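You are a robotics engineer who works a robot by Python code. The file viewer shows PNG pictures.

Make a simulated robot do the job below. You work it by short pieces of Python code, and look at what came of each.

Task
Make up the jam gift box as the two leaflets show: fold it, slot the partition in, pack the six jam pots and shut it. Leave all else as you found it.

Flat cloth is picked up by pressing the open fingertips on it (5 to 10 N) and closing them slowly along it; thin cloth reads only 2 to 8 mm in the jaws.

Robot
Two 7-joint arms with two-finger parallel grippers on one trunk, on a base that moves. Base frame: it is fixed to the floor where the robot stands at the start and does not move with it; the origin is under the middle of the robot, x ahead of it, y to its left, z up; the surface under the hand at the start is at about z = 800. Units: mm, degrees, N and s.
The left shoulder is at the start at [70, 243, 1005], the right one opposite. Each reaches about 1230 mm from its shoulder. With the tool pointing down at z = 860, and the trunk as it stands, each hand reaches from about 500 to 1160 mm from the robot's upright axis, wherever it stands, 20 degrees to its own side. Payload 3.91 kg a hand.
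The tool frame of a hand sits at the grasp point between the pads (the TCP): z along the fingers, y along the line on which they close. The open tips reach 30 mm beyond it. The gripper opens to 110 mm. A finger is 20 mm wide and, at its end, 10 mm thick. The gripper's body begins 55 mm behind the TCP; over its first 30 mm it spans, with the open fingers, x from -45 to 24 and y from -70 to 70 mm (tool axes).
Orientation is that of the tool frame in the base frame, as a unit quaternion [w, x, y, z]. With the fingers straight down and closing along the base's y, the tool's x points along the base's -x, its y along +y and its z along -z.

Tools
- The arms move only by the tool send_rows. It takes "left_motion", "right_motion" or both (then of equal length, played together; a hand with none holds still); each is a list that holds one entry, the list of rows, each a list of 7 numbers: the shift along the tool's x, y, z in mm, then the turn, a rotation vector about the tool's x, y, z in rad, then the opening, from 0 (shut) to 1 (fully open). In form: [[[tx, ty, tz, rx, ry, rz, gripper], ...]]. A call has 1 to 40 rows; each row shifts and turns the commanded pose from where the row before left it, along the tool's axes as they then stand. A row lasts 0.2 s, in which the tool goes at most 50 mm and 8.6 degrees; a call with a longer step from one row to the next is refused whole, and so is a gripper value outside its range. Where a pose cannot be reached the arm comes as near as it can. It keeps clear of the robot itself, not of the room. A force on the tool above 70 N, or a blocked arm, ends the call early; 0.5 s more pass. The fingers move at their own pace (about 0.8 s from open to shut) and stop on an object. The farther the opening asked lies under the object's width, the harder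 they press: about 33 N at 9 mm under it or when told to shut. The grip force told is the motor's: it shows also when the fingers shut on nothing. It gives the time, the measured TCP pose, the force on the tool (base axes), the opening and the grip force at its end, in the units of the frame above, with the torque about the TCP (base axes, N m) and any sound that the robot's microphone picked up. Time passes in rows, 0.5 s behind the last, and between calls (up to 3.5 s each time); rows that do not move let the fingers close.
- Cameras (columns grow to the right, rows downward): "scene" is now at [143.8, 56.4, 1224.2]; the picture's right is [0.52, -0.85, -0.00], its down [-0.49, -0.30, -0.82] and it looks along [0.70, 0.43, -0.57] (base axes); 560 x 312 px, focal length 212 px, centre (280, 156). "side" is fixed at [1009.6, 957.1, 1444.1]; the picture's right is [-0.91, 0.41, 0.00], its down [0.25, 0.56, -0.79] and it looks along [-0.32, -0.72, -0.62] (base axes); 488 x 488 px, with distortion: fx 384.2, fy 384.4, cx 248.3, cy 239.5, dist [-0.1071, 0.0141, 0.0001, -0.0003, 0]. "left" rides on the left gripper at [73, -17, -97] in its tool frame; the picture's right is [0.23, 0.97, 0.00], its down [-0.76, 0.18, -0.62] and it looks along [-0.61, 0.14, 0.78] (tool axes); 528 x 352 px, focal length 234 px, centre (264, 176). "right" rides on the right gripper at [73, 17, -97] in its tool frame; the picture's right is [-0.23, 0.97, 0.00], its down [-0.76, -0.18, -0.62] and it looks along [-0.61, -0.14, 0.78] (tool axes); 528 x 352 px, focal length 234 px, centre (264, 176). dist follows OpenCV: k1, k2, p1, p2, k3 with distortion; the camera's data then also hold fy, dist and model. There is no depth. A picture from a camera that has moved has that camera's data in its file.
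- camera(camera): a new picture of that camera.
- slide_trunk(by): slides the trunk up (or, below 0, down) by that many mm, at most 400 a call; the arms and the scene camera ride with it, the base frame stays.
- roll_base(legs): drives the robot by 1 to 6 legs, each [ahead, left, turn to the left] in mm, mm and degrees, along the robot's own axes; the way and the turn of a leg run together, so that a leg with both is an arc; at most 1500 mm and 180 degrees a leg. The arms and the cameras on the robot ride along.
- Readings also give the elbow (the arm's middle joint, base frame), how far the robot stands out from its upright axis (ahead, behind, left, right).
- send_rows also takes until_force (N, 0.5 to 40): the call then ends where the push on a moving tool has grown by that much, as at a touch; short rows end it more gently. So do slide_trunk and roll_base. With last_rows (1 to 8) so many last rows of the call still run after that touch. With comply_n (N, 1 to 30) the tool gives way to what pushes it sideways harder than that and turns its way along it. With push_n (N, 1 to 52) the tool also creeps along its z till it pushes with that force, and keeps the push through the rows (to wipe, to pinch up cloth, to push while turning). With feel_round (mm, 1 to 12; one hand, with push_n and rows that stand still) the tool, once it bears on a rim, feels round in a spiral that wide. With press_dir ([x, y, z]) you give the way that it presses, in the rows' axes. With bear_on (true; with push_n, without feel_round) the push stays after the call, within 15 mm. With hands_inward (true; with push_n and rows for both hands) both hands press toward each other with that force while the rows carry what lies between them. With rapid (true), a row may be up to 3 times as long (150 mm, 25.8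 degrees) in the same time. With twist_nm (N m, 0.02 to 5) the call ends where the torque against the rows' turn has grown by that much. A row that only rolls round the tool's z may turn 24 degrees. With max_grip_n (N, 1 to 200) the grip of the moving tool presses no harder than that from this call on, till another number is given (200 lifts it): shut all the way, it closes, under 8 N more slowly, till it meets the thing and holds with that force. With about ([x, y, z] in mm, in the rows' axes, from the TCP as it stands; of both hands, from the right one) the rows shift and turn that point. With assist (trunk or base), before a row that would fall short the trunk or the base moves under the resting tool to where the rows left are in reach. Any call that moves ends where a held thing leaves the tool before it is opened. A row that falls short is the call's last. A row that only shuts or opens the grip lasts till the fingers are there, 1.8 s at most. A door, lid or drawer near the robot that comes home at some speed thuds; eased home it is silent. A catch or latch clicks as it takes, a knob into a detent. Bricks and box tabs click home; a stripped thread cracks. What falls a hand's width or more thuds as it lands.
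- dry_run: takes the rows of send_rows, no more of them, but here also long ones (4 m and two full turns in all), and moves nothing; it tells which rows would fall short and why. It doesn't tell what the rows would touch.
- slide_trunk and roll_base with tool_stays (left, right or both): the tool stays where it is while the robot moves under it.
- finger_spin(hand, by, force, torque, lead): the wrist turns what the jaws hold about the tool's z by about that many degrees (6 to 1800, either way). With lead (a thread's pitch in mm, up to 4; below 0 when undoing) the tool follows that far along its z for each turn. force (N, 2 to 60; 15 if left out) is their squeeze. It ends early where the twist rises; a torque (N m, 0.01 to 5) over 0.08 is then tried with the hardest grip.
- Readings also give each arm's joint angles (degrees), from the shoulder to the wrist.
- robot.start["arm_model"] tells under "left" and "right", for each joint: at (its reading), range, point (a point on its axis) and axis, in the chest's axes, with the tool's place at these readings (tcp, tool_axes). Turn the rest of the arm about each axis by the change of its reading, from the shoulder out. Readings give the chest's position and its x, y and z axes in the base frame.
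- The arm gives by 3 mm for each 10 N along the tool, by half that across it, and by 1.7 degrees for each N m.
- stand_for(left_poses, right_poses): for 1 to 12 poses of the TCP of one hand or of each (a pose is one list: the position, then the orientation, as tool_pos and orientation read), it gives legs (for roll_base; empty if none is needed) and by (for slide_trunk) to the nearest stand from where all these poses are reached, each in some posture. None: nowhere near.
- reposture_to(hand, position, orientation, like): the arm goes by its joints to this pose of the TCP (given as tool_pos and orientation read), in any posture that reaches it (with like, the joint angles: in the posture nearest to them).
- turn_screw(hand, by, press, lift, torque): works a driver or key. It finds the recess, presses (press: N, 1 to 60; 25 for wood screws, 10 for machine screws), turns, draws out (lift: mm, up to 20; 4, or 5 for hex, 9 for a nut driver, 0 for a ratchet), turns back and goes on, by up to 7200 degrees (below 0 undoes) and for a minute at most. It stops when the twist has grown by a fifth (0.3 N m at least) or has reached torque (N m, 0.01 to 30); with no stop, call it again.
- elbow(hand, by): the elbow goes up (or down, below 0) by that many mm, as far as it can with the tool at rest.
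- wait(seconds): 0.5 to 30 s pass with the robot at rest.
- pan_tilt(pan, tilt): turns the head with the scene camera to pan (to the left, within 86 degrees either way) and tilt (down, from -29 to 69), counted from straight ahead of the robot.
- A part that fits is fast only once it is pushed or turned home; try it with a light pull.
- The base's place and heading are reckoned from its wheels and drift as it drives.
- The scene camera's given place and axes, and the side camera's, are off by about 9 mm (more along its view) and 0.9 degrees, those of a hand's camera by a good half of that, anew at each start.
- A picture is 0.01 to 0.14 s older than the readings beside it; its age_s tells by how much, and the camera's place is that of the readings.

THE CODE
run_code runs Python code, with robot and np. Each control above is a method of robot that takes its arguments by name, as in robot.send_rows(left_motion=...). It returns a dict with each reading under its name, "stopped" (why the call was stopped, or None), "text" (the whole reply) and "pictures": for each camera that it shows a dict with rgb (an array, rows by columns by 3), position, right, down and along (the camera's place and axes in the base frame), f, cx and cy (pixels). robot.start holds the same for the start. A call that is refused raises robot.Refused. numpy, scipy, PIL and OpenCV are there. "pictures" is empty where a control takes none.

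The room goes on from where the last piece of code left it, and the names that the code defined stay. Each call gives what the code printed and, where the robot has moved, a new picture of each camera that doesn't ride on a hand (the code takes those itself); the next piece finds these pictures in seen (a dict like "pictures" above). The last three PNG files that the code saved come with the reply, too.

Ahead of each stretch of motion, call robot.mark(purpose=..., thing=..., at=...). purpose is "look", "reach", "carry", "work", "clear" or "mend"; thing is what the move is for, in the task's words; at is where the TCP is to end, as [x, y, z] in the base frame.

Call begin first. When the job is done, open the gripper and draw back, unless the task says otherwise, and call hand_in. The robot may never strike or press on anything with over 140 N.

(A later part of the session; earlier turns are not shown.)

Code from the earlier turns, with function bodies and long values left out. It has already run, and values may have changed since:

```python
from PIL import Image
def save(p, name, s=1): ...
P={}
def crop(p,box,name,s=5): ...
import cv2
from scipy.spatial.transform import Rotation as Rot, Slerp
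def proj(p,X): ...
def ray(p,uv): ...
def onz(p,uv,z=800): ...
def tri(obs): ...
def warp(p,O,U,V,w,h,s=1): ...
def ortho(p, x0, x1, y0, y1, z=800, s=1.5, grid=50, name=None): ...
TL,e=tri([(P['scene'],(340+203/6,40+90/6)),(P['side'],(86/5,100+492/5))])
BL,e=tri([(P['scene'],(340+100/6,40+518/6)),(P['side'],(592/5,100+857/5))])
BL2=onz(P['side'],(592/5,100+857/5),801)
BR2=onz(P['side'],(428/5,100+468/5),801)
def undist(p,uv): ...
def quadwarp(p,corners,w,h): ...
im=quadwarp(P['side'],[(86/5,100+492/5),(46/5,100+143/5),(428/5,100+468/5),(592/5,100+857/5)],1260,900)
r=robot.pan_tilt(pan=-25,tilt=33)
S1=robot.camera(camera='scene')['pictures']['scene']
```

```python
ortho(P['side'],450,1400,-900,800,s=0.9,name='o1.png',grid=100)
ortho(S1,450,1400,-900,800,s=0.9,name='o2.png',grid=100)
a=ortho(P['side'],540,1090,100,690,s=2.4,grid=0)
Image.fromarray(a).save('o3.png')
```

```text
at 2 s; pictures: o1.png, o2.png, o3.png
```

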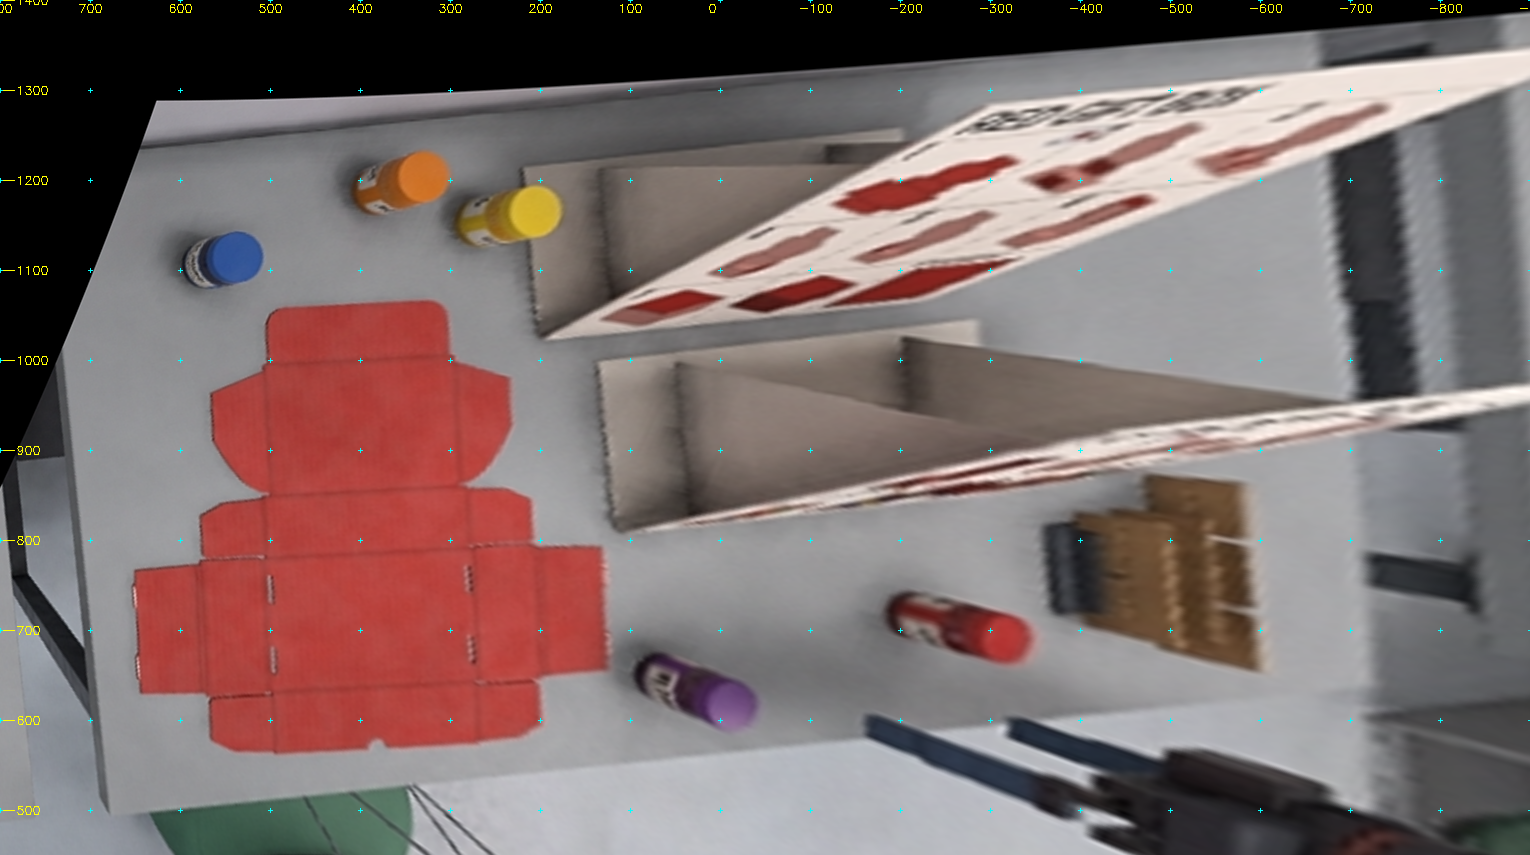

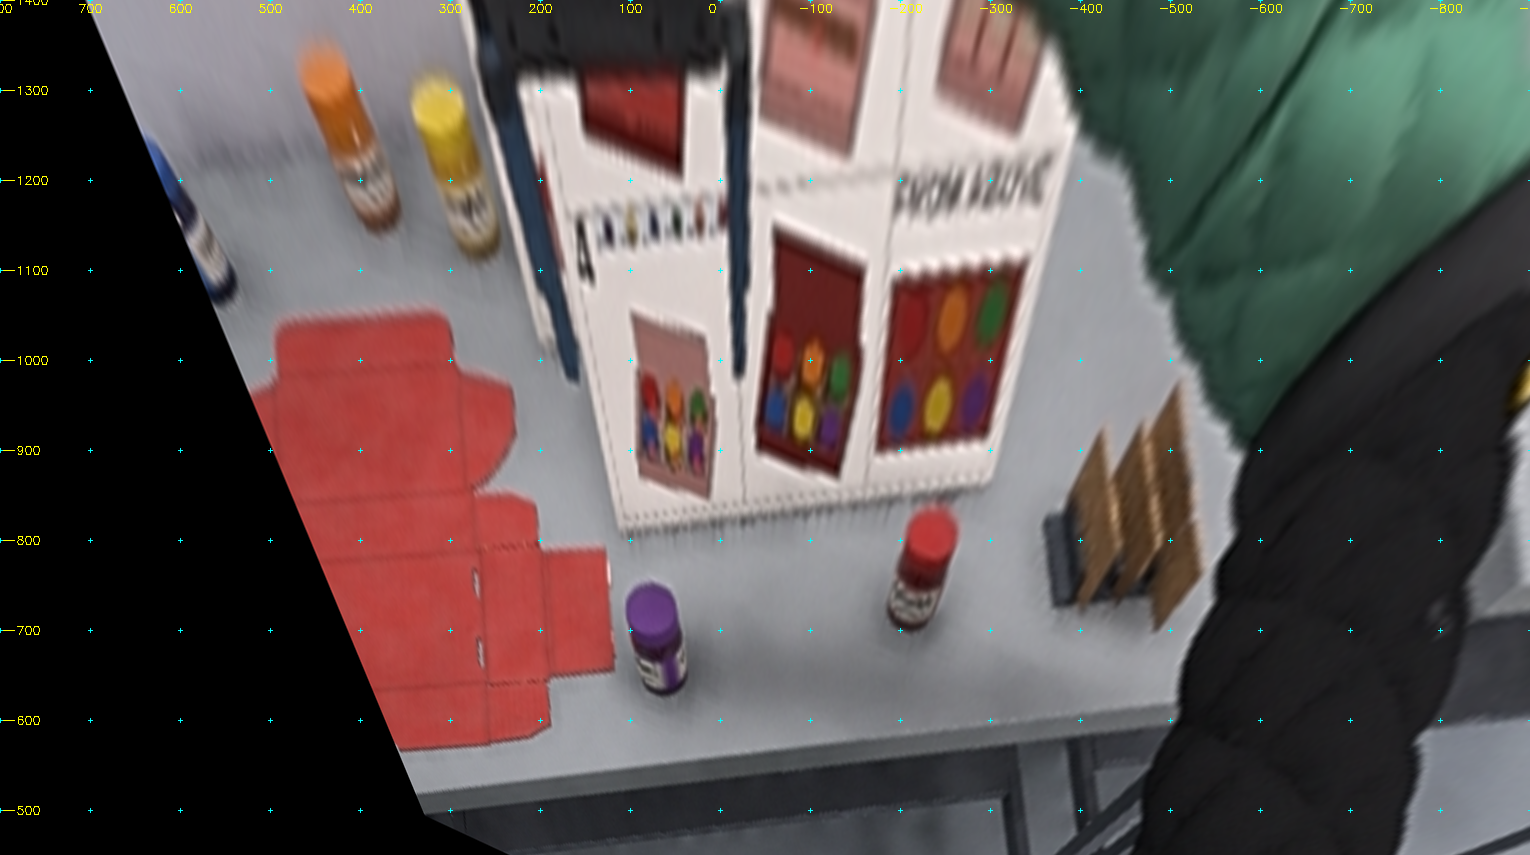

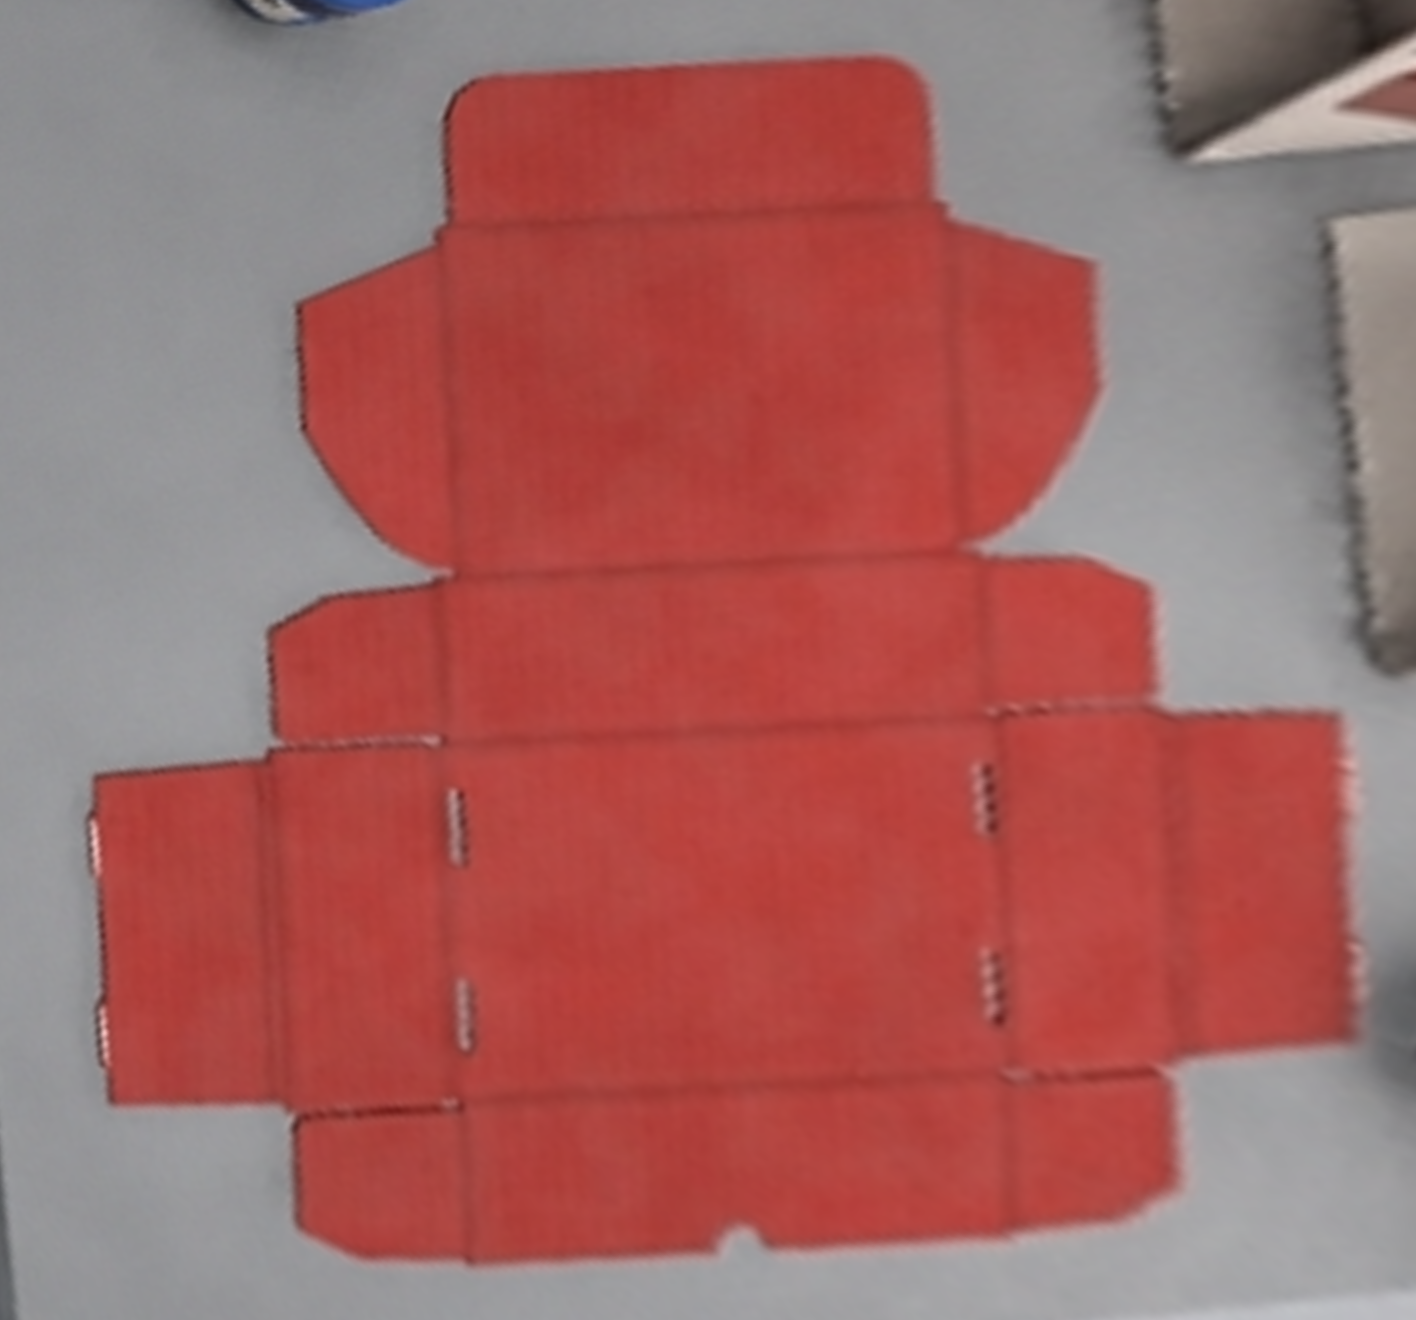

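```python
from scipy.optimize import least_squares
np.set_printoptions(suppress=True,precision=2,linewidth=160)
def q2R(q): return Rot.from_quat([q[1],q[2],q[3],q[0]]).as_matrix()
def R2q(R):
    x,y,z,w=Rot.from_matrix(R).as_quat(); return [float(w),float(x),float(y),float(z)]
def unit(v): v=np.array(v,float); return v/np.linalg.norm(v)
def Rzx(z,x):
    z=unit(z); x=np.array(x,float); x=unit(x-z*(x@z)); return np.stack([x,np.cross(z,x),z],1)
def Rzy(z,y):
    z=unit(z); y=np.array(y,float); y=unit(y-z*(y@z)); return np.stack([np.cross(y,z),y,z],1)
def rot(ax,deg): return Rot.from_rotvec(unit(ax)*np.radians(deg)).as_matrix()
AM=robot.start['arm_model']
def fk(h,q,chest=None):
    m=AM[h]; R=np.eye(3); t=np.zeros(3); pts=[]
    for i in range(7):
        p=np.array(m['point'][i]); Ri=rot(m['axis'][i],q[i]-m['at'][i])
        pts.append(R@p+t)
        t=R@(p-Ri@p)+t; R=R@Ri
    tcp=R@np.array(m['tcp'])+t; Rt=R@np.array(m['tool_axes']).T
    pts=np.array(pts)
    if chest is not None:
        c,A=chest; return A@tcp+c,A@Rt,pts@A.T+c
    return tcp,Rt,pts
def ik(h,p,R,chest,q0,w=0.02):
    rg=np.array(AM[h]['range']); q0=np.clip(q0,rg[:,0]+1,rg[:,1]-1)
    def f(q):
        t,Rt,_=fk(h,q,chest)
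        return np.r_[t-p,Rot.from_matrix(Rt@R.T).as_rotvec()*300,w*(q-q0)]
    s=least_squares(f,q0,bounds=(rg[:,0],rg[:,1]))
    return s.x,np.linalg.norm(s.fun[:6])
ST=dict(r)
def chest_now(): return np.array(ST['chest position']),np.array(ST['chest axes']).T
for h in ['left','right']:
    t,Rt,pts=fk(h,ST[h+'_joint angles'],chest_now()); print(h,t,ST[h+'_tool_pos'],pts[3],pts[5])
for dz in [0,150,300]:
    ch=(np.array([7,384,1005+dz]),np.eye(3))
    print('dz',dz)
    for h,p,R in [('left',[740,430,830],Rzx([0,-.4,-1],[0,1,0])),('left',[740,430,830],Rzx([0,-.4,-1],[-1,0,0])),('left',[740,430,830],Rzx([0,-.4,-1],[0,-1,0])),
                  ('right',[560,350,830],Rzx([0,0,-1],[-1,0,0])),('right',[560,350,830],Rzx([0,0,-1],[0,-1,0])),('right',[1070,390,830],Rzx([0,0,-1],[0,-1,0])),('right',[900,390,860],Rzx([-.5,0,-1],[0,-1,0])),('right',[600,390,860],Rzx([1,0,-1],[-1,0,0]))]:
        q,e=ik(h,np.array(p),R,ch,np.array(ST[h+'_joint angles'])); print(h,p,np.round(q),round(e,1),np.round(fk(h,q,ch)[2][3]))
```

```text
left [ 505.24  613.14 1033.41] [514.0, 616.2, 1025.7] [ 92.8  784.58 995.44] [ 503.98  612.71 1223.44]
right [688.62  33.43 991.51] [697.6, 38.2, 984.3] [ 580.48 -422.25 1003.24] [ 687.38   33.09 1181.54]
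dz 0
left [740, 430, 830] [-66. 145.  58. 107. 118. -49. -33.] 0.0 [ 499.  903. 1182.]
left [740, 430, 830] [-66. 145.  58. 107. 118. -49.  57.] 0.0 [ 499.  903. 1182.]
left [740, 430, 830] [-63. 147.  54. 107. 121. -47. 145.] 0.0 [ 497.  891. 1204.]
right [560, 350, 830] [ 76.  34. -74. 127. -94. 104. -90.] 0.0 [ 526. -136.  904.]
right [560, 350, 830] [  91.   35.  -90.  128.  -90.   91. -172.] 29.8 [ 535. -139. 1015.]
right [1070, 390, 830] [ 118.    3. -147.   81.  -90.   31. -172.] 229.3 [ 559.  128. 1236.]
right [900, 390, 860] [  76.   17.  -63.   79.  -79.  115. -172.] 190.7 [585.  15. 894.]
right [600, 390, 860] [  82.   30.  -85.  135. -138.  104.  -84.] 0.0 [ 553. -101.  946.]
dz 150
left [740, 430, 830] [-66. 147.  43. 110. 117. -31. -36.] 55.5 [ 506.  895. 1327.]
left [740, 430, 830] [-66. 147.  43. 110. 117. -31.  54.] 55.5 [ 506.  895. 1327.]
left [740, 430, 830] [-66. 147.  43. 110. 117. -31. 144.] 55.5 [ 506.  895. 1327.]
right [560, 350, 830] [  67.   35.  -82.  124. -108.   96.  -93.] 0.0 [ 498. -145.  981.]
right [560, 350, 830] [ 116.   18. -137.  125.  -90.   46. -172.] 11.3 [ 547.   -9. 1365.]
right [1070, 390, 830] [ 107.    3. -147.   75.  -95.   30. -172.] 207.2 [ 594.  133. 1291.]
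right [900, 390, 860] [  67.   16.  -63.   79.  -90.  115. -172.] 214.5 [564.  25. 965.]
right [600, 390, 860] [  73.   31.  -95.  131. -154.   98.  -81.] 0.0 [ 532. -106. 1012.]
dz 300
left [740, 430, 830] [-66. 147.  32. 113. 114. -18. -39.] 151.3 [ 505.  900. 1472.]
left [740, 430, 830] [-66. 147.  32. 113. 114. -18.  51.] 151.3 [ 505.  900. 1472.]
left [740, 430, 830] [-66. 147.  32. 113. 114. -18. 141.] 151.3 [ 505.  900. 1472.]
right [560, 350, 830] [  59.   35.  -90.  117. -120.   86.  -97.] 0.0 [ 471. -140. 1069.]
right [560, 350, 830] [  95.   23. -132.  117. -106.   53. -172.] 0.0 [ 579.  -45. 1327.]
right [1070, 390, 830] [  96.    2. -147.   67. -101.   28. -172.] 196.1 [ 611.  142. 1332.]
right [900, 390, 860] [  85.   17. -111.   84.  -90.   69. -172.] 233.4 [ 593.    8. 1252.]
right [600, 390, 860] [  72.   28. -112.  123. -164.   88.  -71.] 0.0 [ 537.  -83. 1143.]
at 2 s; pictures: none, as the robot has not moved
```

```python
for s3 in [1,-1]:
  for s5 in [1,-1]:
    q=np.array([88.2,23.1,68.4*s3,104.1,86.8*s5,-110.5,0]); t,Rt,pts=fk('left',q); print(s3,s5,np.round(t),np.round(Rt[:,2],2),np.round(Rt[:,0],2))
QL=np.array([65,35,85,120,110,-90,90.]); QR=np.array([65,35,-85,120,-110,90,-90.])
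for dz in [100,250]:
    ch=(np.array([7,384,1005+dz]),np.eye(3))
    print('dz',dz)
    for h,p,R in [('left',[740,430,830],Rzx([0,-.6,-1],[0,1,0])),('left',[740,430,830],Rzx([0,-.6,-1],[-1,0,0])),('left',[740,430,830],Rzx([0,-.6,-1],[0,-1,0])),('left',[740,430,830],Rzx([0,-.6,-1],[1,0,0])),
                  ('right',[560,350,830],Rzx([0,0,-1],[-1,0,0])),('right',[560,350,830],Rzx([0,0,-1],[0,-1,0])),('right',[560,350,830],Rzx([0,0,-1],[0,1,0])),('right',[1070,390,830],Rzx([0,0,-1],[0,1,0])),('right',[900,390,860],Rzx([-.5,0,-1],[0,1,0])),('right',[600,390,860],Rzx([1,0,-1],[-1,0,0]))]:
        q,e=ik(h,np.array(p),R,ch,QL if h=='left' else QR); print(h,p,np.round(R[:,0],1),np.round(q),round(e,1),np.round(fk(h,q,ch)[2][3]))
```

```text
1 1 [367. 766. 335.] [ 0.4  -0.55  0.74] [ 0.46 -0.58 -0.67]
1 -1 [308. 888.   6.] [ 0.09  0.09 -0.99] [ 0.58 -0.82 -0.03]
-1 1 [701. -33.  -7.] [ 0.12  0.02 -0.99] [-0.19  0.98 -0.  ]
-1 -1 [658.  86. 325.] [-0.11  0.65  0.75] [-0.11  0.75 -0.66]
dz 100
left [740, 430, 830] [ 0.   0.9 -0.5] [  39.   22.  -32.  106.   67. -100.  -37.] 0.0 [417. 811. 736.]
left [740, 430, 830] [-1.  0.  0.] [  36.   17.  -26.  106.   62. -106.   50.] 0.0 [405. 766. 707.]
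left [740, 430, 830] [ 0.  -0.9  0.5] [  32.    8.  -17.  106.   53. -115.  134.] 0.0 [389. 688. 674.]
left [740, 430, 830] [1. 0. 0.] [  42.   26.  -37.  106.   71.  -96. -125.] 0.0 [424. 838. 759.]
right [560, 350, 830] [-1.  0.  0.] [  72.   35.  -82.  126. -103.   97.  -91.] 0.0 [ 511. -146.  969.]
right [560, 350, 830] [ 0. -1.  0.] [ 113.   25. -127.  127.  -90.   58. -172.] 19.9 [ 537.  -67. 1286.]
right [560, 350, 830] [0. 1. 0.] [  65.   34.  -74.  126. -106.  103.   -3.] 0.0 [ 497. -136.  916.]
right [1070, 390, 830] [0. 1. 0.] [  82.   -4.  -77.   22. -105.   88.  -65.] 0.0 [ 603.  212. 1046.]
right [900, 390, 860] [0. 1. 0.] [ 78.  11. -75.  56. -88. 113. -42.] 0.0 [ 598.   74. 1004.]
right [600, 390, 860] [-0.7  0.  -0.7] [  75.   31.  -92.  133. -149.  100.  -83.] 0.0 [ 539. -105.  985.]
dz 250
left [740, 430, 830] [ 0.   0.9 -0.5] [ 31.  23. -36. 100.  62. -90. -46.] 0.0 [359. 815. 842.]
left [740, 430, 830] [-1.  0.  0.] [ 27.  17. -28. 100.  55. -96.  40.] 0.0 [339. 765. 810.]
left [740, 430, 830] [ 0.  -0.9  0.5] [  23.    6.  -16.  100.   44. -106.  122.] 0.0 [312. 670. 775.]
left [740, 430, 830] [1. 0. 0.] [  34.   27.  -42.  100.   66.  -85. -133.] 0.0 [374. 846. 869.]
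right [560, 350, 830] [-1.  0.  0.] [  63.   35.  -89.  120. -116.   88.  -95.] 0.0 [ 484. -144. 1050.]
right [560, 350, 830] [ 0. -1.  0.] [ 102.   21. -134.  120. -100.   50. -172.] 0.1 [ 577.  -32. 1343.]
right [560, 350, 830] [0. 1. 0.] [  50.   34.  -75.  120. -122.   99.  -10.] 0.0 [ 439. -133.  965.]
right [1070, 390, 830] [0. 1. 0.] [  75.  -10.  -79.    8. -105.   77.  -72.] 13.6 [ 582.  266. 1134.]
right [900, 390, 860] [0. 1. 0.] [ 70.   8. -76.  49. -94. 106. -48.] 0.0 [ 582.   98. 1083.]
right [600, 390, 860] [-0.7  0.  -0.7] [  66.   31. -100.  126. -164.   93.  -80.] 0.0 [ 510. -105. 1053.]
at 2 s; pictures: none, as the robot has not moved
```

```python
def upd(r,show=True):
    global ST
    ST=dict(r)
    if show:
        s=f"t={r['time']} stop={r['stopped']}"
        for h in ['left','right']:
            s+=f"\n {h[0]}: p={r[h+'_tool_pos']} F={r[h+'_ft_force']} M={r[h+'_moment']} o={r[h+'_opening']} g={r[h+'_gripper_force']} q={np.round(r[h+'_joint angles']).astype(int).tolist()}"
        known=('time','left_','right_','trunk travel','robot x','stands out','chest','head pan')
        for l in r['text'].split('\n'):
            if l and (not l.startswith(known) or 'mean' in l): s+='\n  > '+l
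        print(s)
    return r
def cam(c): return robot.camera(camera=c)['pictures'][c]
robot.mark(purpose="reach",thing="the flat gift box blank",at=[697,418,1134])
upd(robot.slide_trunk(by=150))
r=upd(robot.roll_base(legs=[[0,380,0]],tool_stays='left'))
r=upd(robot.pan_tilt(pan=-8,tilt=42))
print(r['text'])
P1={c:cam(c) for c in ['scene','side','left','right']}
save(P1['scene'],'scene.png',3); save(P1['left'],'left.png',2); save(P1['right'],'right.png',2)
```

```text
t=4.4 stop=None
 l: p=[514.5, 617.5, 1174.4] F=[-0.8, 0.1, -0.1] M=[0.0, 0.0, -0.01] o=110.1 g=0.1 q=[-19, 87, 47, 117, 100, -116, 27]
 r: p=[697.7, 37.0, 1133.7] F=[-0.2, 0.4, 0.1] M=[0.01, -0.04, -0.02] o=110.3 g=0.1 q=[88, 23, -68, 104, -87, 110, -99]
t=12.5 stop=None
 l: p=[514.3, 617.6, 1176.0] F=[-0.4, -0.1, 1.0] M=[0.0, 0.04, 0.01] o=110.1 g=0.1 q=[-29, 126, 51, 133, 122, -80, 64]
 r: p=[697.5, 418.6, 1134.6] F=[-0.3, 0.4, 0.2] M=[0.0, 0.02, 0.01] o=110.3 g=0.1 q=[88, 23, -69, 104, -87, 110, -98]
t=13.7 stop=None
 l: p=[514.2, 618.0, 1175.9] F=[0.5, 0.2, -0.9] M=[0.01, -0.02, -0.02] o=110.1 g=0.1 q=[-29, 126, 51, 133, 122, -80, 64]
 r: p=[697.4, 418.9, 1134.6] F=[-0.3, 0.2, 1.0] M=[-0.03, -0.01, 0.01] o=110.3 g=0.1 q=[88, 23, -69, 104, -87, 110, -98]
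time: 13.7
left_tool_pos: [514.2, 618.0, 1175.9]
left_orientation: [0.0, -0.002, 1.0, -0.001]
left_ft_force: [0.5, 0.2, -0.9]
left_moment: [0.01, -0.02, -0.02]
left_opening: 110.1
left_gripper_force: 0.1
left_joint angles: [-29.3, 125.7, 50.6, 133.1, 122.4, -79.8, 64.0]
left_elbow: [256.7, 1044.4, 1437.9]
right_tool_pos: [697.4, 418.9, 1134.6]
right_orientation: [-0.001, -0.001, 1.0, 0.0]
right_ft_force: [-0.3, 0.2, 1.0]
right_moment: [-0.03, -0.01, 0.01]
right_opening: 110.3
right_gripper_force: 0.1
right_joint angles: [88.4, 22.9, -68.6, 104.2, -86.6, 110.5, -98.5]
right_elbow: [581.5, -40.5, 1154.4]
trunk travel left (down, up): [-600.0, 340.0]
robot x, y, heading: [2.7, 379.0, 0.3]
stands out: [749.0, 270.0, 760.0, 504.0]
chest position: [10.1, 381.6, 1153.8]
chest axes: [[1.0, 0.0038, -0.0087], [-0.0038, 1.0, -0.0021], [0.0087, 0.0022, 1.0]]
head pan, tilt: [-8.0, 42.0]
at 14 s; pictures: scene, side, scene.png, left.png, right.png
```

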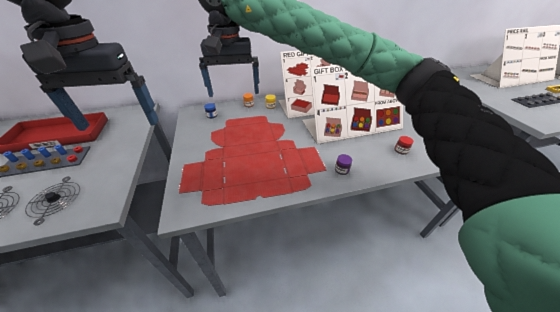

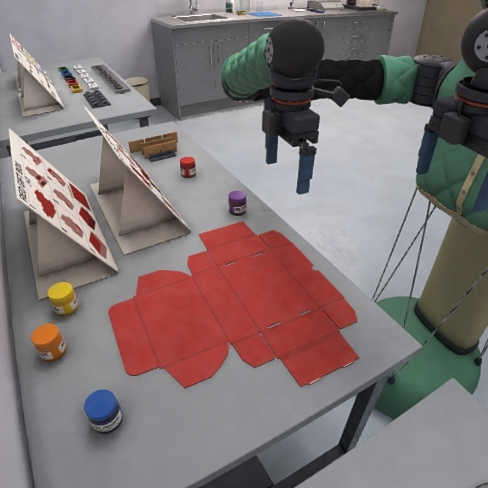

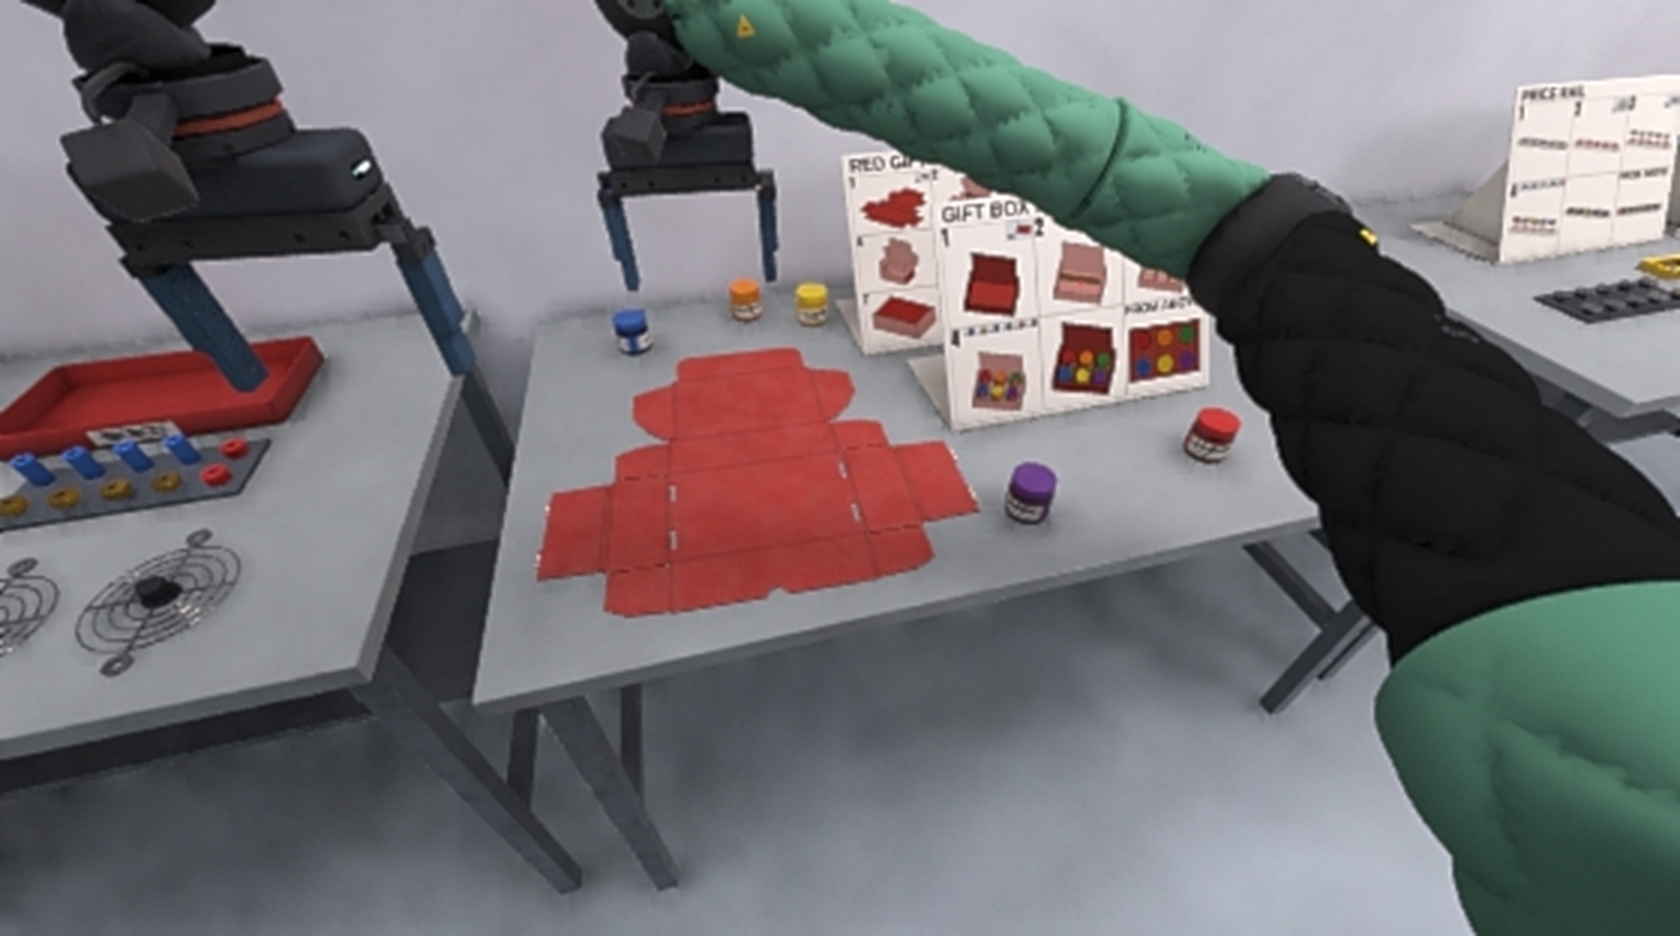

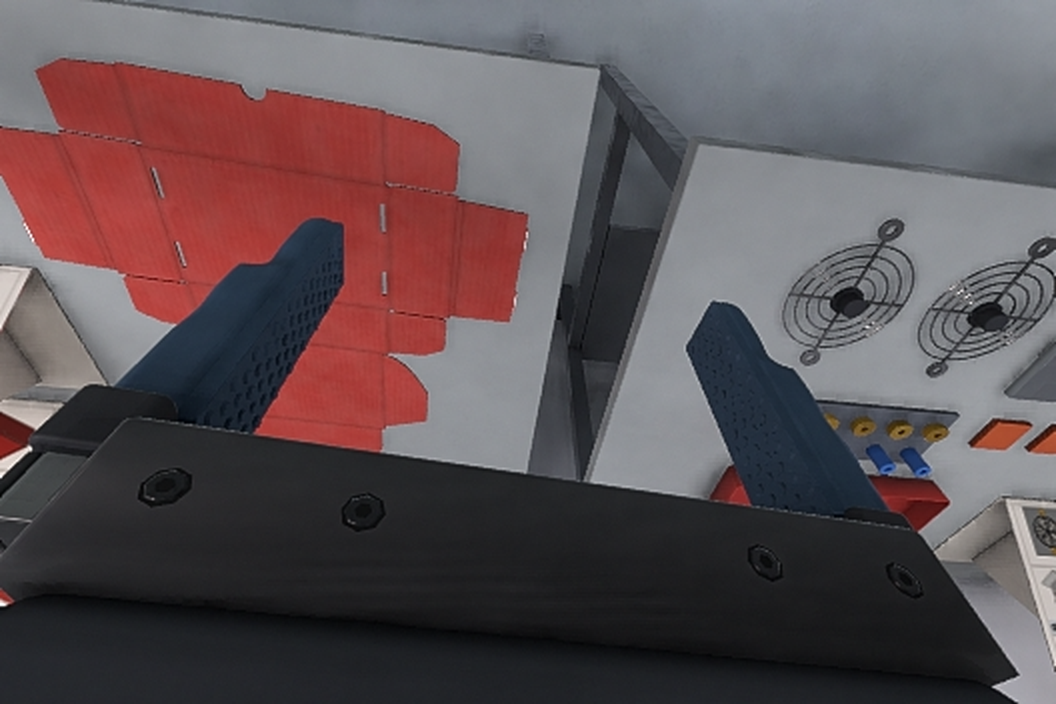

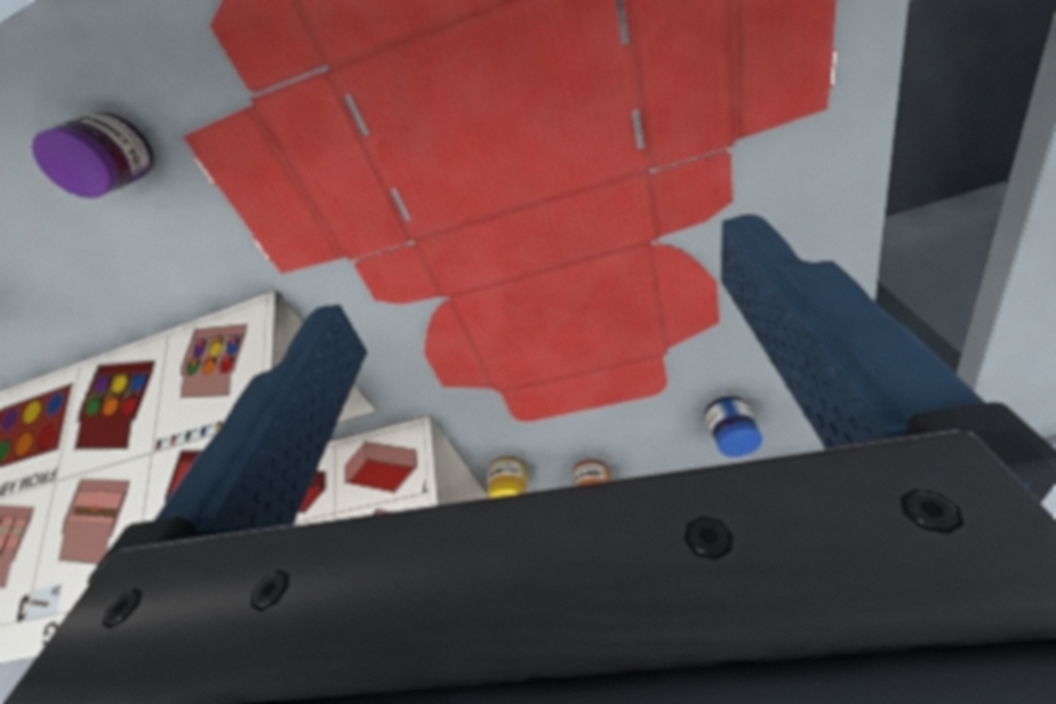

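```python
ortho(P1['left'],540,900,100,690,z=802,s=2.8,name='o1.png')
ortho(P1['right'],600,1090,100,690,z=802,s=2.6,name='o2.png')
crop(P1['scene'],(275,45,410,150),'c1.png',9)
```

```text
at 14 s; pictures: o1.png, o2.png, c1.png
```

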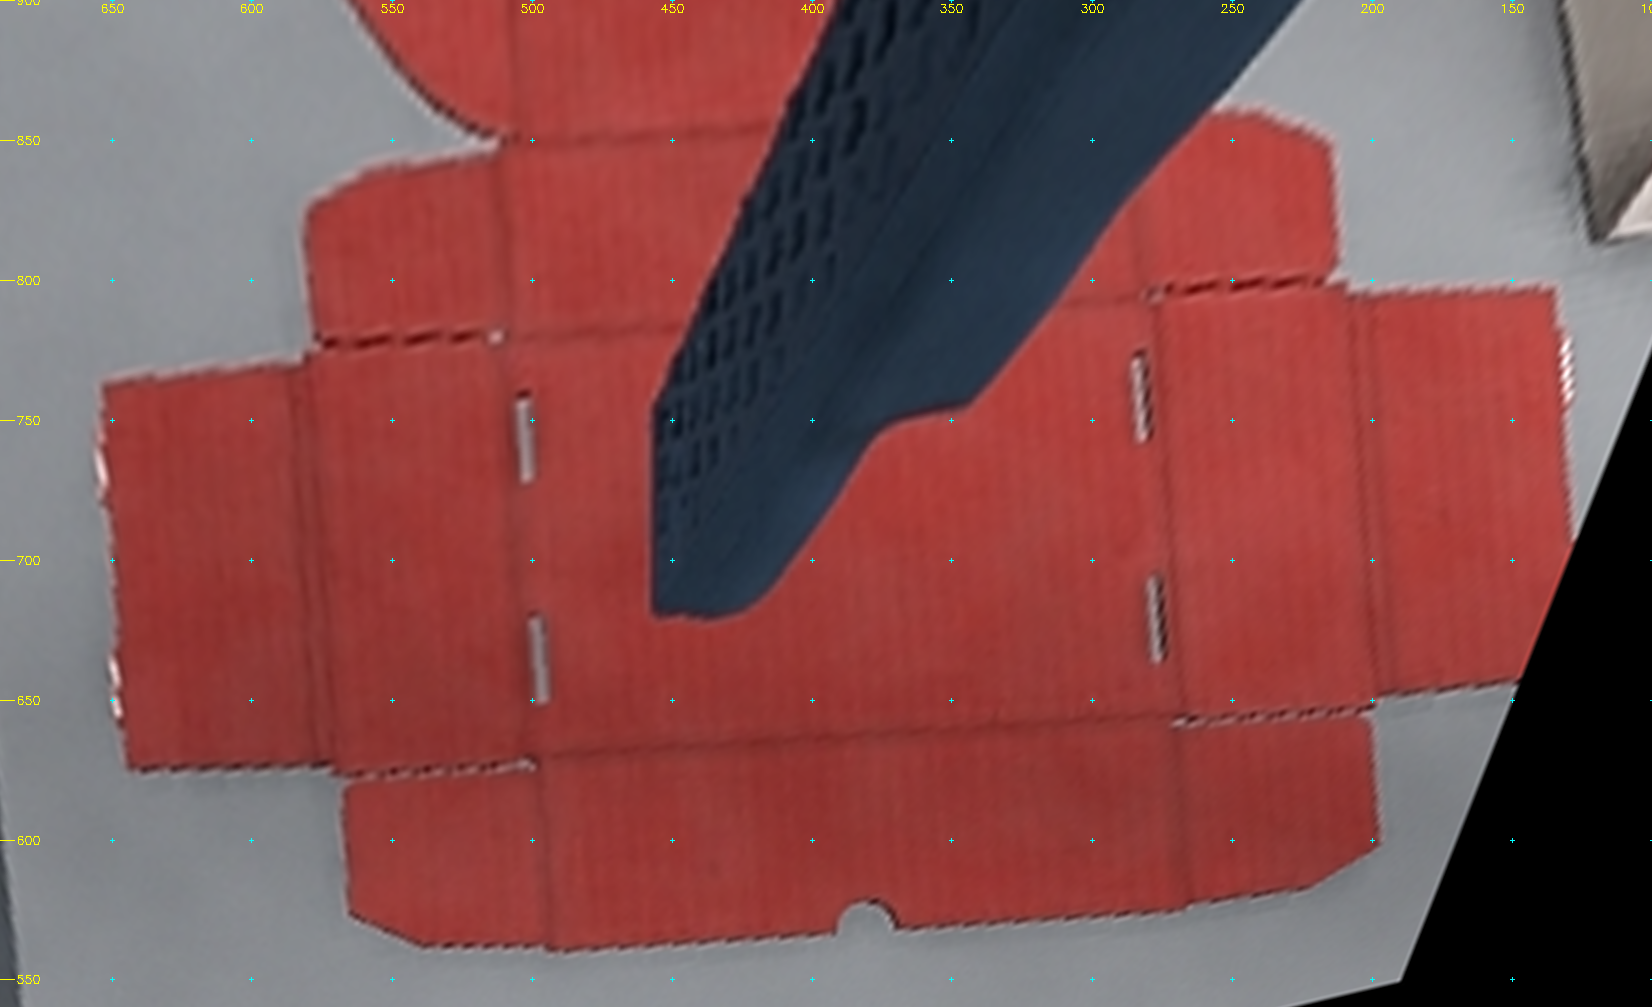

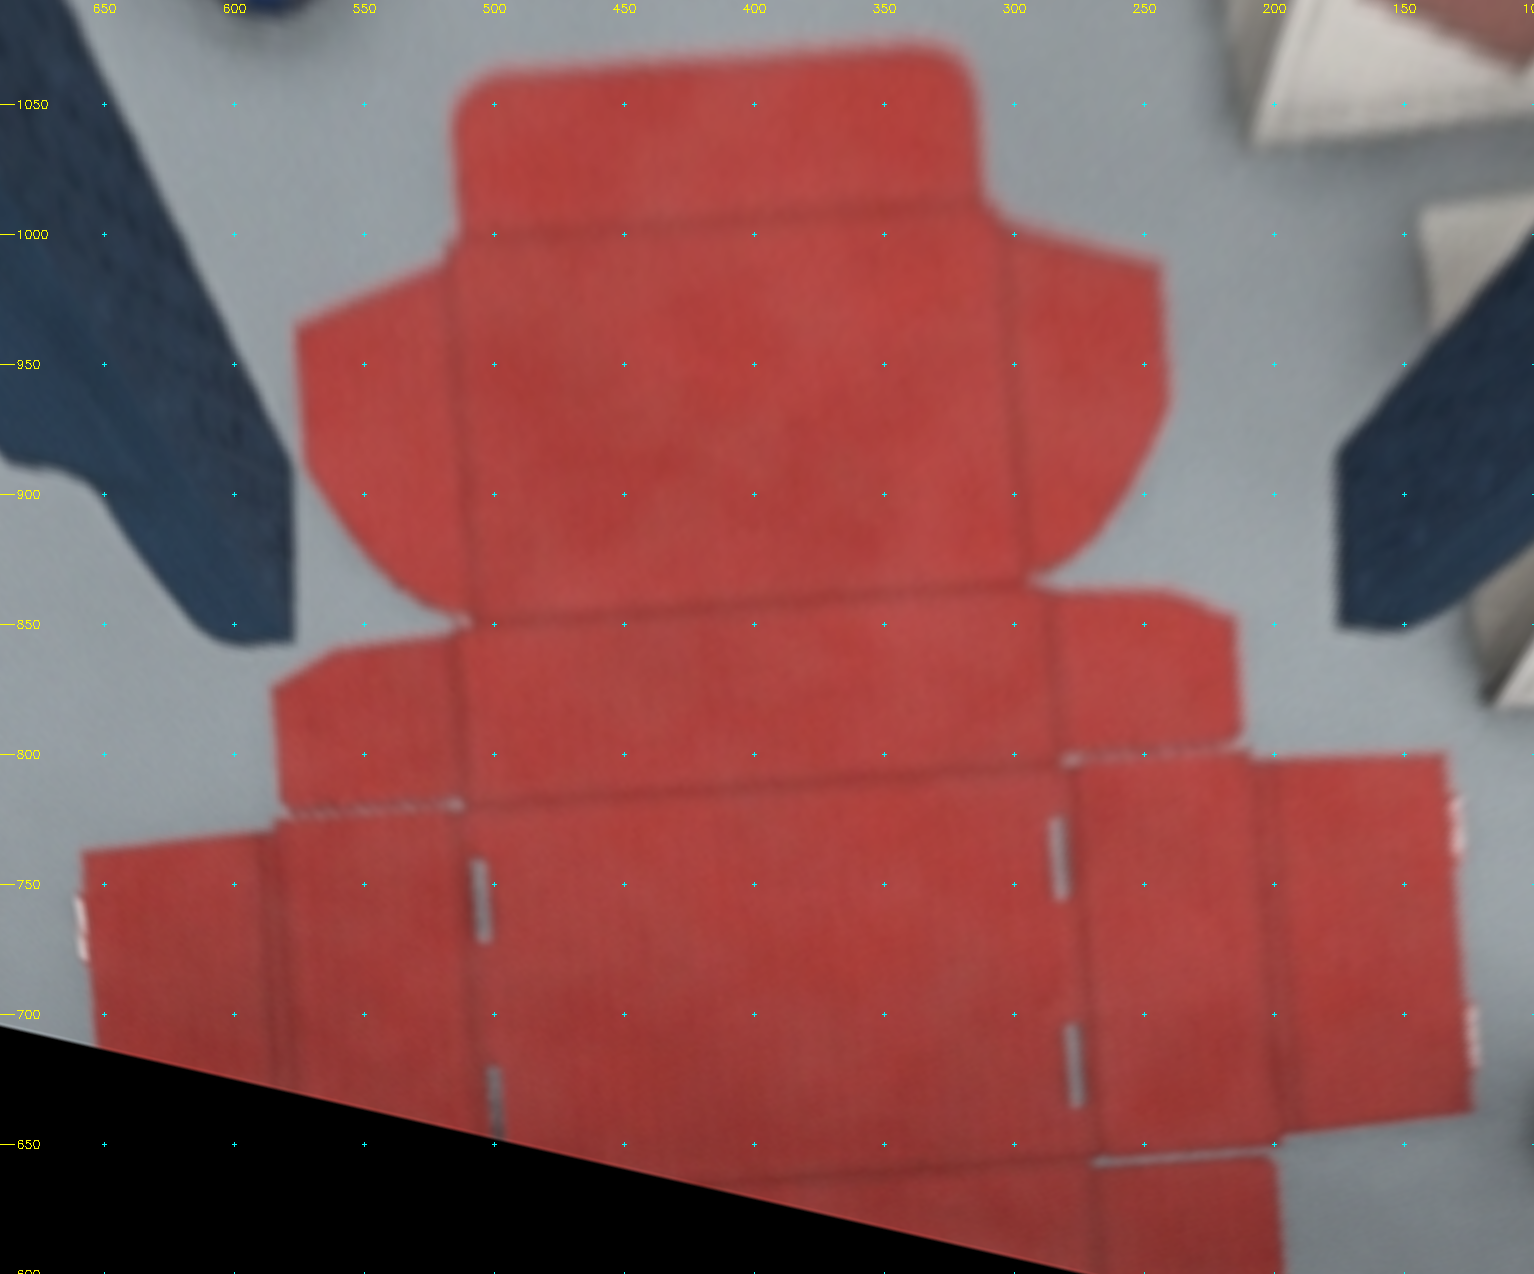

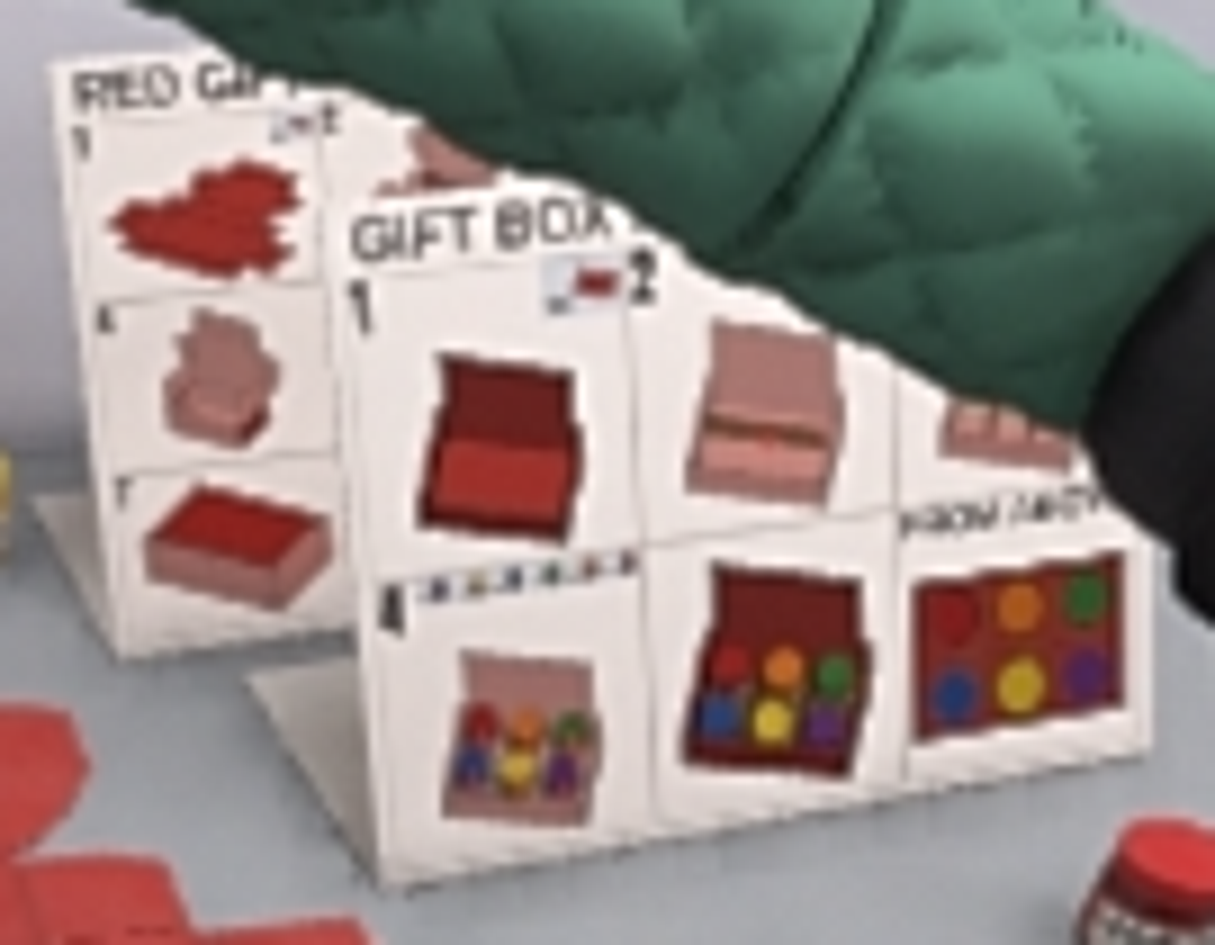

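```python
from scipy.interpolate import PchipInterpolator
# ---------- box model (box frame: u back, v left, z up; origin base centre, top face) ----------
D=dict(a=75.3,b=117.0,H=68.5,be=114.0,Hs=68.5,st=7.0,Hi=68.0,L=145.0,bl=105.5,T=61.5,bt=101.0)
def T4(R=np.eye(3),t=(0,0,0)):
    M=np.eye(4); M[:3,:3]=R; M[:3,3]=t; return M
def hinge(pt,out,ang):
    # child frame: x = outward, y = z cross x, folded up by ang
    x=unit(out); z=np.array([0,0,1.]); y=np.cross(z,x)
    return T4(np.stack([x,y,z],1)@rot([0,1,0],-ang),pt)
A0=dict(F=0,B=0,eFL=0,eFR=0,eBL=0,eBR=0,SL=0,SR=0,rL=0,rR=0,iL=0,iR=0,lid=0,dL=0,dR=0,tuck=0)
def panels(pose,A,D=D):
    A={**A0,**A}; a,b,H,be=D['a'],D['b'],D['H'],D['be']
    W=T4(rot([0,0,1],pose[3]),pose[:3]) if len(pose)==4 else T4(rot([0,0,1],pose[3])@rot([0,1,0],pose[4])@rot([1,0,0],pose[5]),pose[:3])
    o={}
    o['base']=(W,[(-a,-b),(a,-b),(a,b),(-a,b)])
    F=W@hinge([-a,0,0],[-1,0,0],A['F']); B=W@hinge([a,0,0],[1,0,0],A['B'])
    o['F']=(F,[(0,-be),(H,-be),(H,-11),(H-8,-8),(H-11,0),(H-8,8),(H,11),(H,be),(0,be)]); o['B']=(B,[(0,-be),(H,-be),(H,be),(0,be)])
    ear=[(0,2),(70,2),(70,51),(47,63.5),(0,67)]
    for n,M,s in [('eFL',F,-1),('eFR',F,1),('eBL',B,1),('eBR',B,-1)]:
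        o[n]=(M@hinge([0,s*be,0],[0,s,0],A[n]),[(x,-s*y) for x,y in ear])
    for n,s in [('L',1),('R',-1)]:
        S=W@hinge([0,s*b,0],[0,s,0],A['S'+n]); o['S'+n]=(S,[(0,-a),(D['Hs'],-a),(D['Hs'],a),(0,a)])
        Rr=S@hinge([D['Hs'],0,0],[1,0,0],A['r'+n]); o['r'+n]=(Rr,[(0,-72),(D['st'],-72),(D['st'],72),(0,72)])
        I=Rr@hinge([D['st'],0,0],[1,0,0],A['i'+n]); o['i'+n]=(I,[(0,-72),(D['Hi'],-68.5),(D['Hi'],68.5),(0,72)])
    Ld=B@hinge([H,0,0],[1,0,0],A['lid']); bl=D['bl']; o['lid']=(Ld,[(0,-bl),(D['L'],-bl),(D['L'],bl),(0,bl)])
    dust=[(0,2),(14,6.5),(28,17),(42,35),(60,66),(60,118),(0,139)]
    for n,s in [('dL',1),('dR',-1)]:
        o[n]=(Ld@hinge([0,s*bl,0],[0,s,0],A[n]),[(x,-s*y) for x,y in dust])
    T,bt=D['T'],D['bt']
    o['tuck']=(Ld@hinge([D['L'],0,0],[1,0,0],A['tuck']),[(0,-bt),(T-17,-bt),(T-5,-bt+5),(T,-bt+17),(T,bt-17),(T-5,bt-5),(T-17,bt),(0,bt)])
    return o
def pw(M,xy):
    xy=np.atleast_2d(np.array(xy,float)); 
    if xy.shape[1]==2: xy=np.c_[xy,np.zeros(len(xy))]
    return xy@M[:3,:3].T+M[:3,3]
def overlay(p,pose,A,name,s=3,box=None,only=None,extra=None):
    im=cv2.resize(p['rgb'],None,fx=s,fy=s,interpolation=cv2.INTER_CUBIC)
    for n,(M,poly) in panels(pose,A).items():
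        if only and n not in only: continue
        X=pw(M,poly); X=np.r_[X,X[:1]]
        X=np.concatenate([np.linspace(X[i],X[i+1],8) for i in range(len(X)-1)])
        uv=proj(p,X)*s-0.5
        for i in range(len(uv)-1):
            if abs(uv[i:i+2]).max()<8000: cv2.line(im,tuple((uv[i]*8).astype(int)),tuple((uv[i+1]*8).astype(int)),(0,255,0),1,cv2.LINE_AA,3)
    if extra is not None:
        for X in extra:
            uv=proj(p,X)*s; cv2.drawMarker(im,tuple(uv.astype(int)),(255,255,0),0,10,1)
    if box: im=im[int(box[1]*s):int(box[3]*s),int(box[0]*s):int(box[2]*s)]
    if name: Image.fromarray(im).save(name)
    return im
BP=[712.3,389,802,3.7]
overlay(P1['left'],BP,{},'a.png',4,(0,10,290,240)); overlay(P1['right'],BP,{},'b.png',4,(80,0,430,220)); overlay(P1['side'],BP,{},'c.png',4,(90,200,380,400))
for bx in [0,90]:
    ch=(np.array([10+bx,381,1154]),np.eye(3))
    for h,p,R in [('left',[1005,450,830],Rzx([0,0,-1],[0,1,0])),('left',[760,450,1060],Rzx([0,0,-1],[0,1,0])),('right',[715,370,830],Rzx([.64,0,-.77],[-1,0,0])),('right',[620,350,830],Rzx([0,0,-1],[0,1,0]))]:
        q,e=ik(h,np.array(p),R,ch,np.array([70,25,-80,100,100,-90,0.]) if h=='left' else QR); print(bx,h,p,np.round(q),round(e,1),np.round(fk(h,q,ch)[2][3]))
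```

```text
0 left [1005, 450, 830] [ 81.  16. -89.  55.  84. -84. -51.] 0.0 [ 596.  733. 1076.]
0 left [760, 450, 1060] [  88.   34.  -77.  102.   91. -101.  -22.] 0.0 [ 542.  890. 1151.]
0 right [715, 370, 830] [  72.   33.  -92.  118. -148.   86.  -91.] 0.0 [ 526. -125. 1010.]
0 right [620, 350, 830] [  61.   33.  -74.  118. -111.  101.  -11.] 0.0 [ 495. -128.  939.]
90 left [1005, 450, 830] [ 79.  25. -88.  75.  82. -85. -39.] 0.0 [ 661.  811. 1067.]
90 left [760, 450, 1060] [  87.   37.  -76.  114.   93. -102.  -13.] 0.0 [ 615.  917. 1142.]
90 right [715, 370, 830] [  70.   33.  -93.  128. -151.   93.  -85.] 0.0 [ 608. -130.  995.]
90 right [620, 350, 830] [  58.   34.  -74.  128. -112.  104.   -2.] 0.0 [ 566. -137.  916.]
at 14 s; pictures: a.png, b.png, c.png
```

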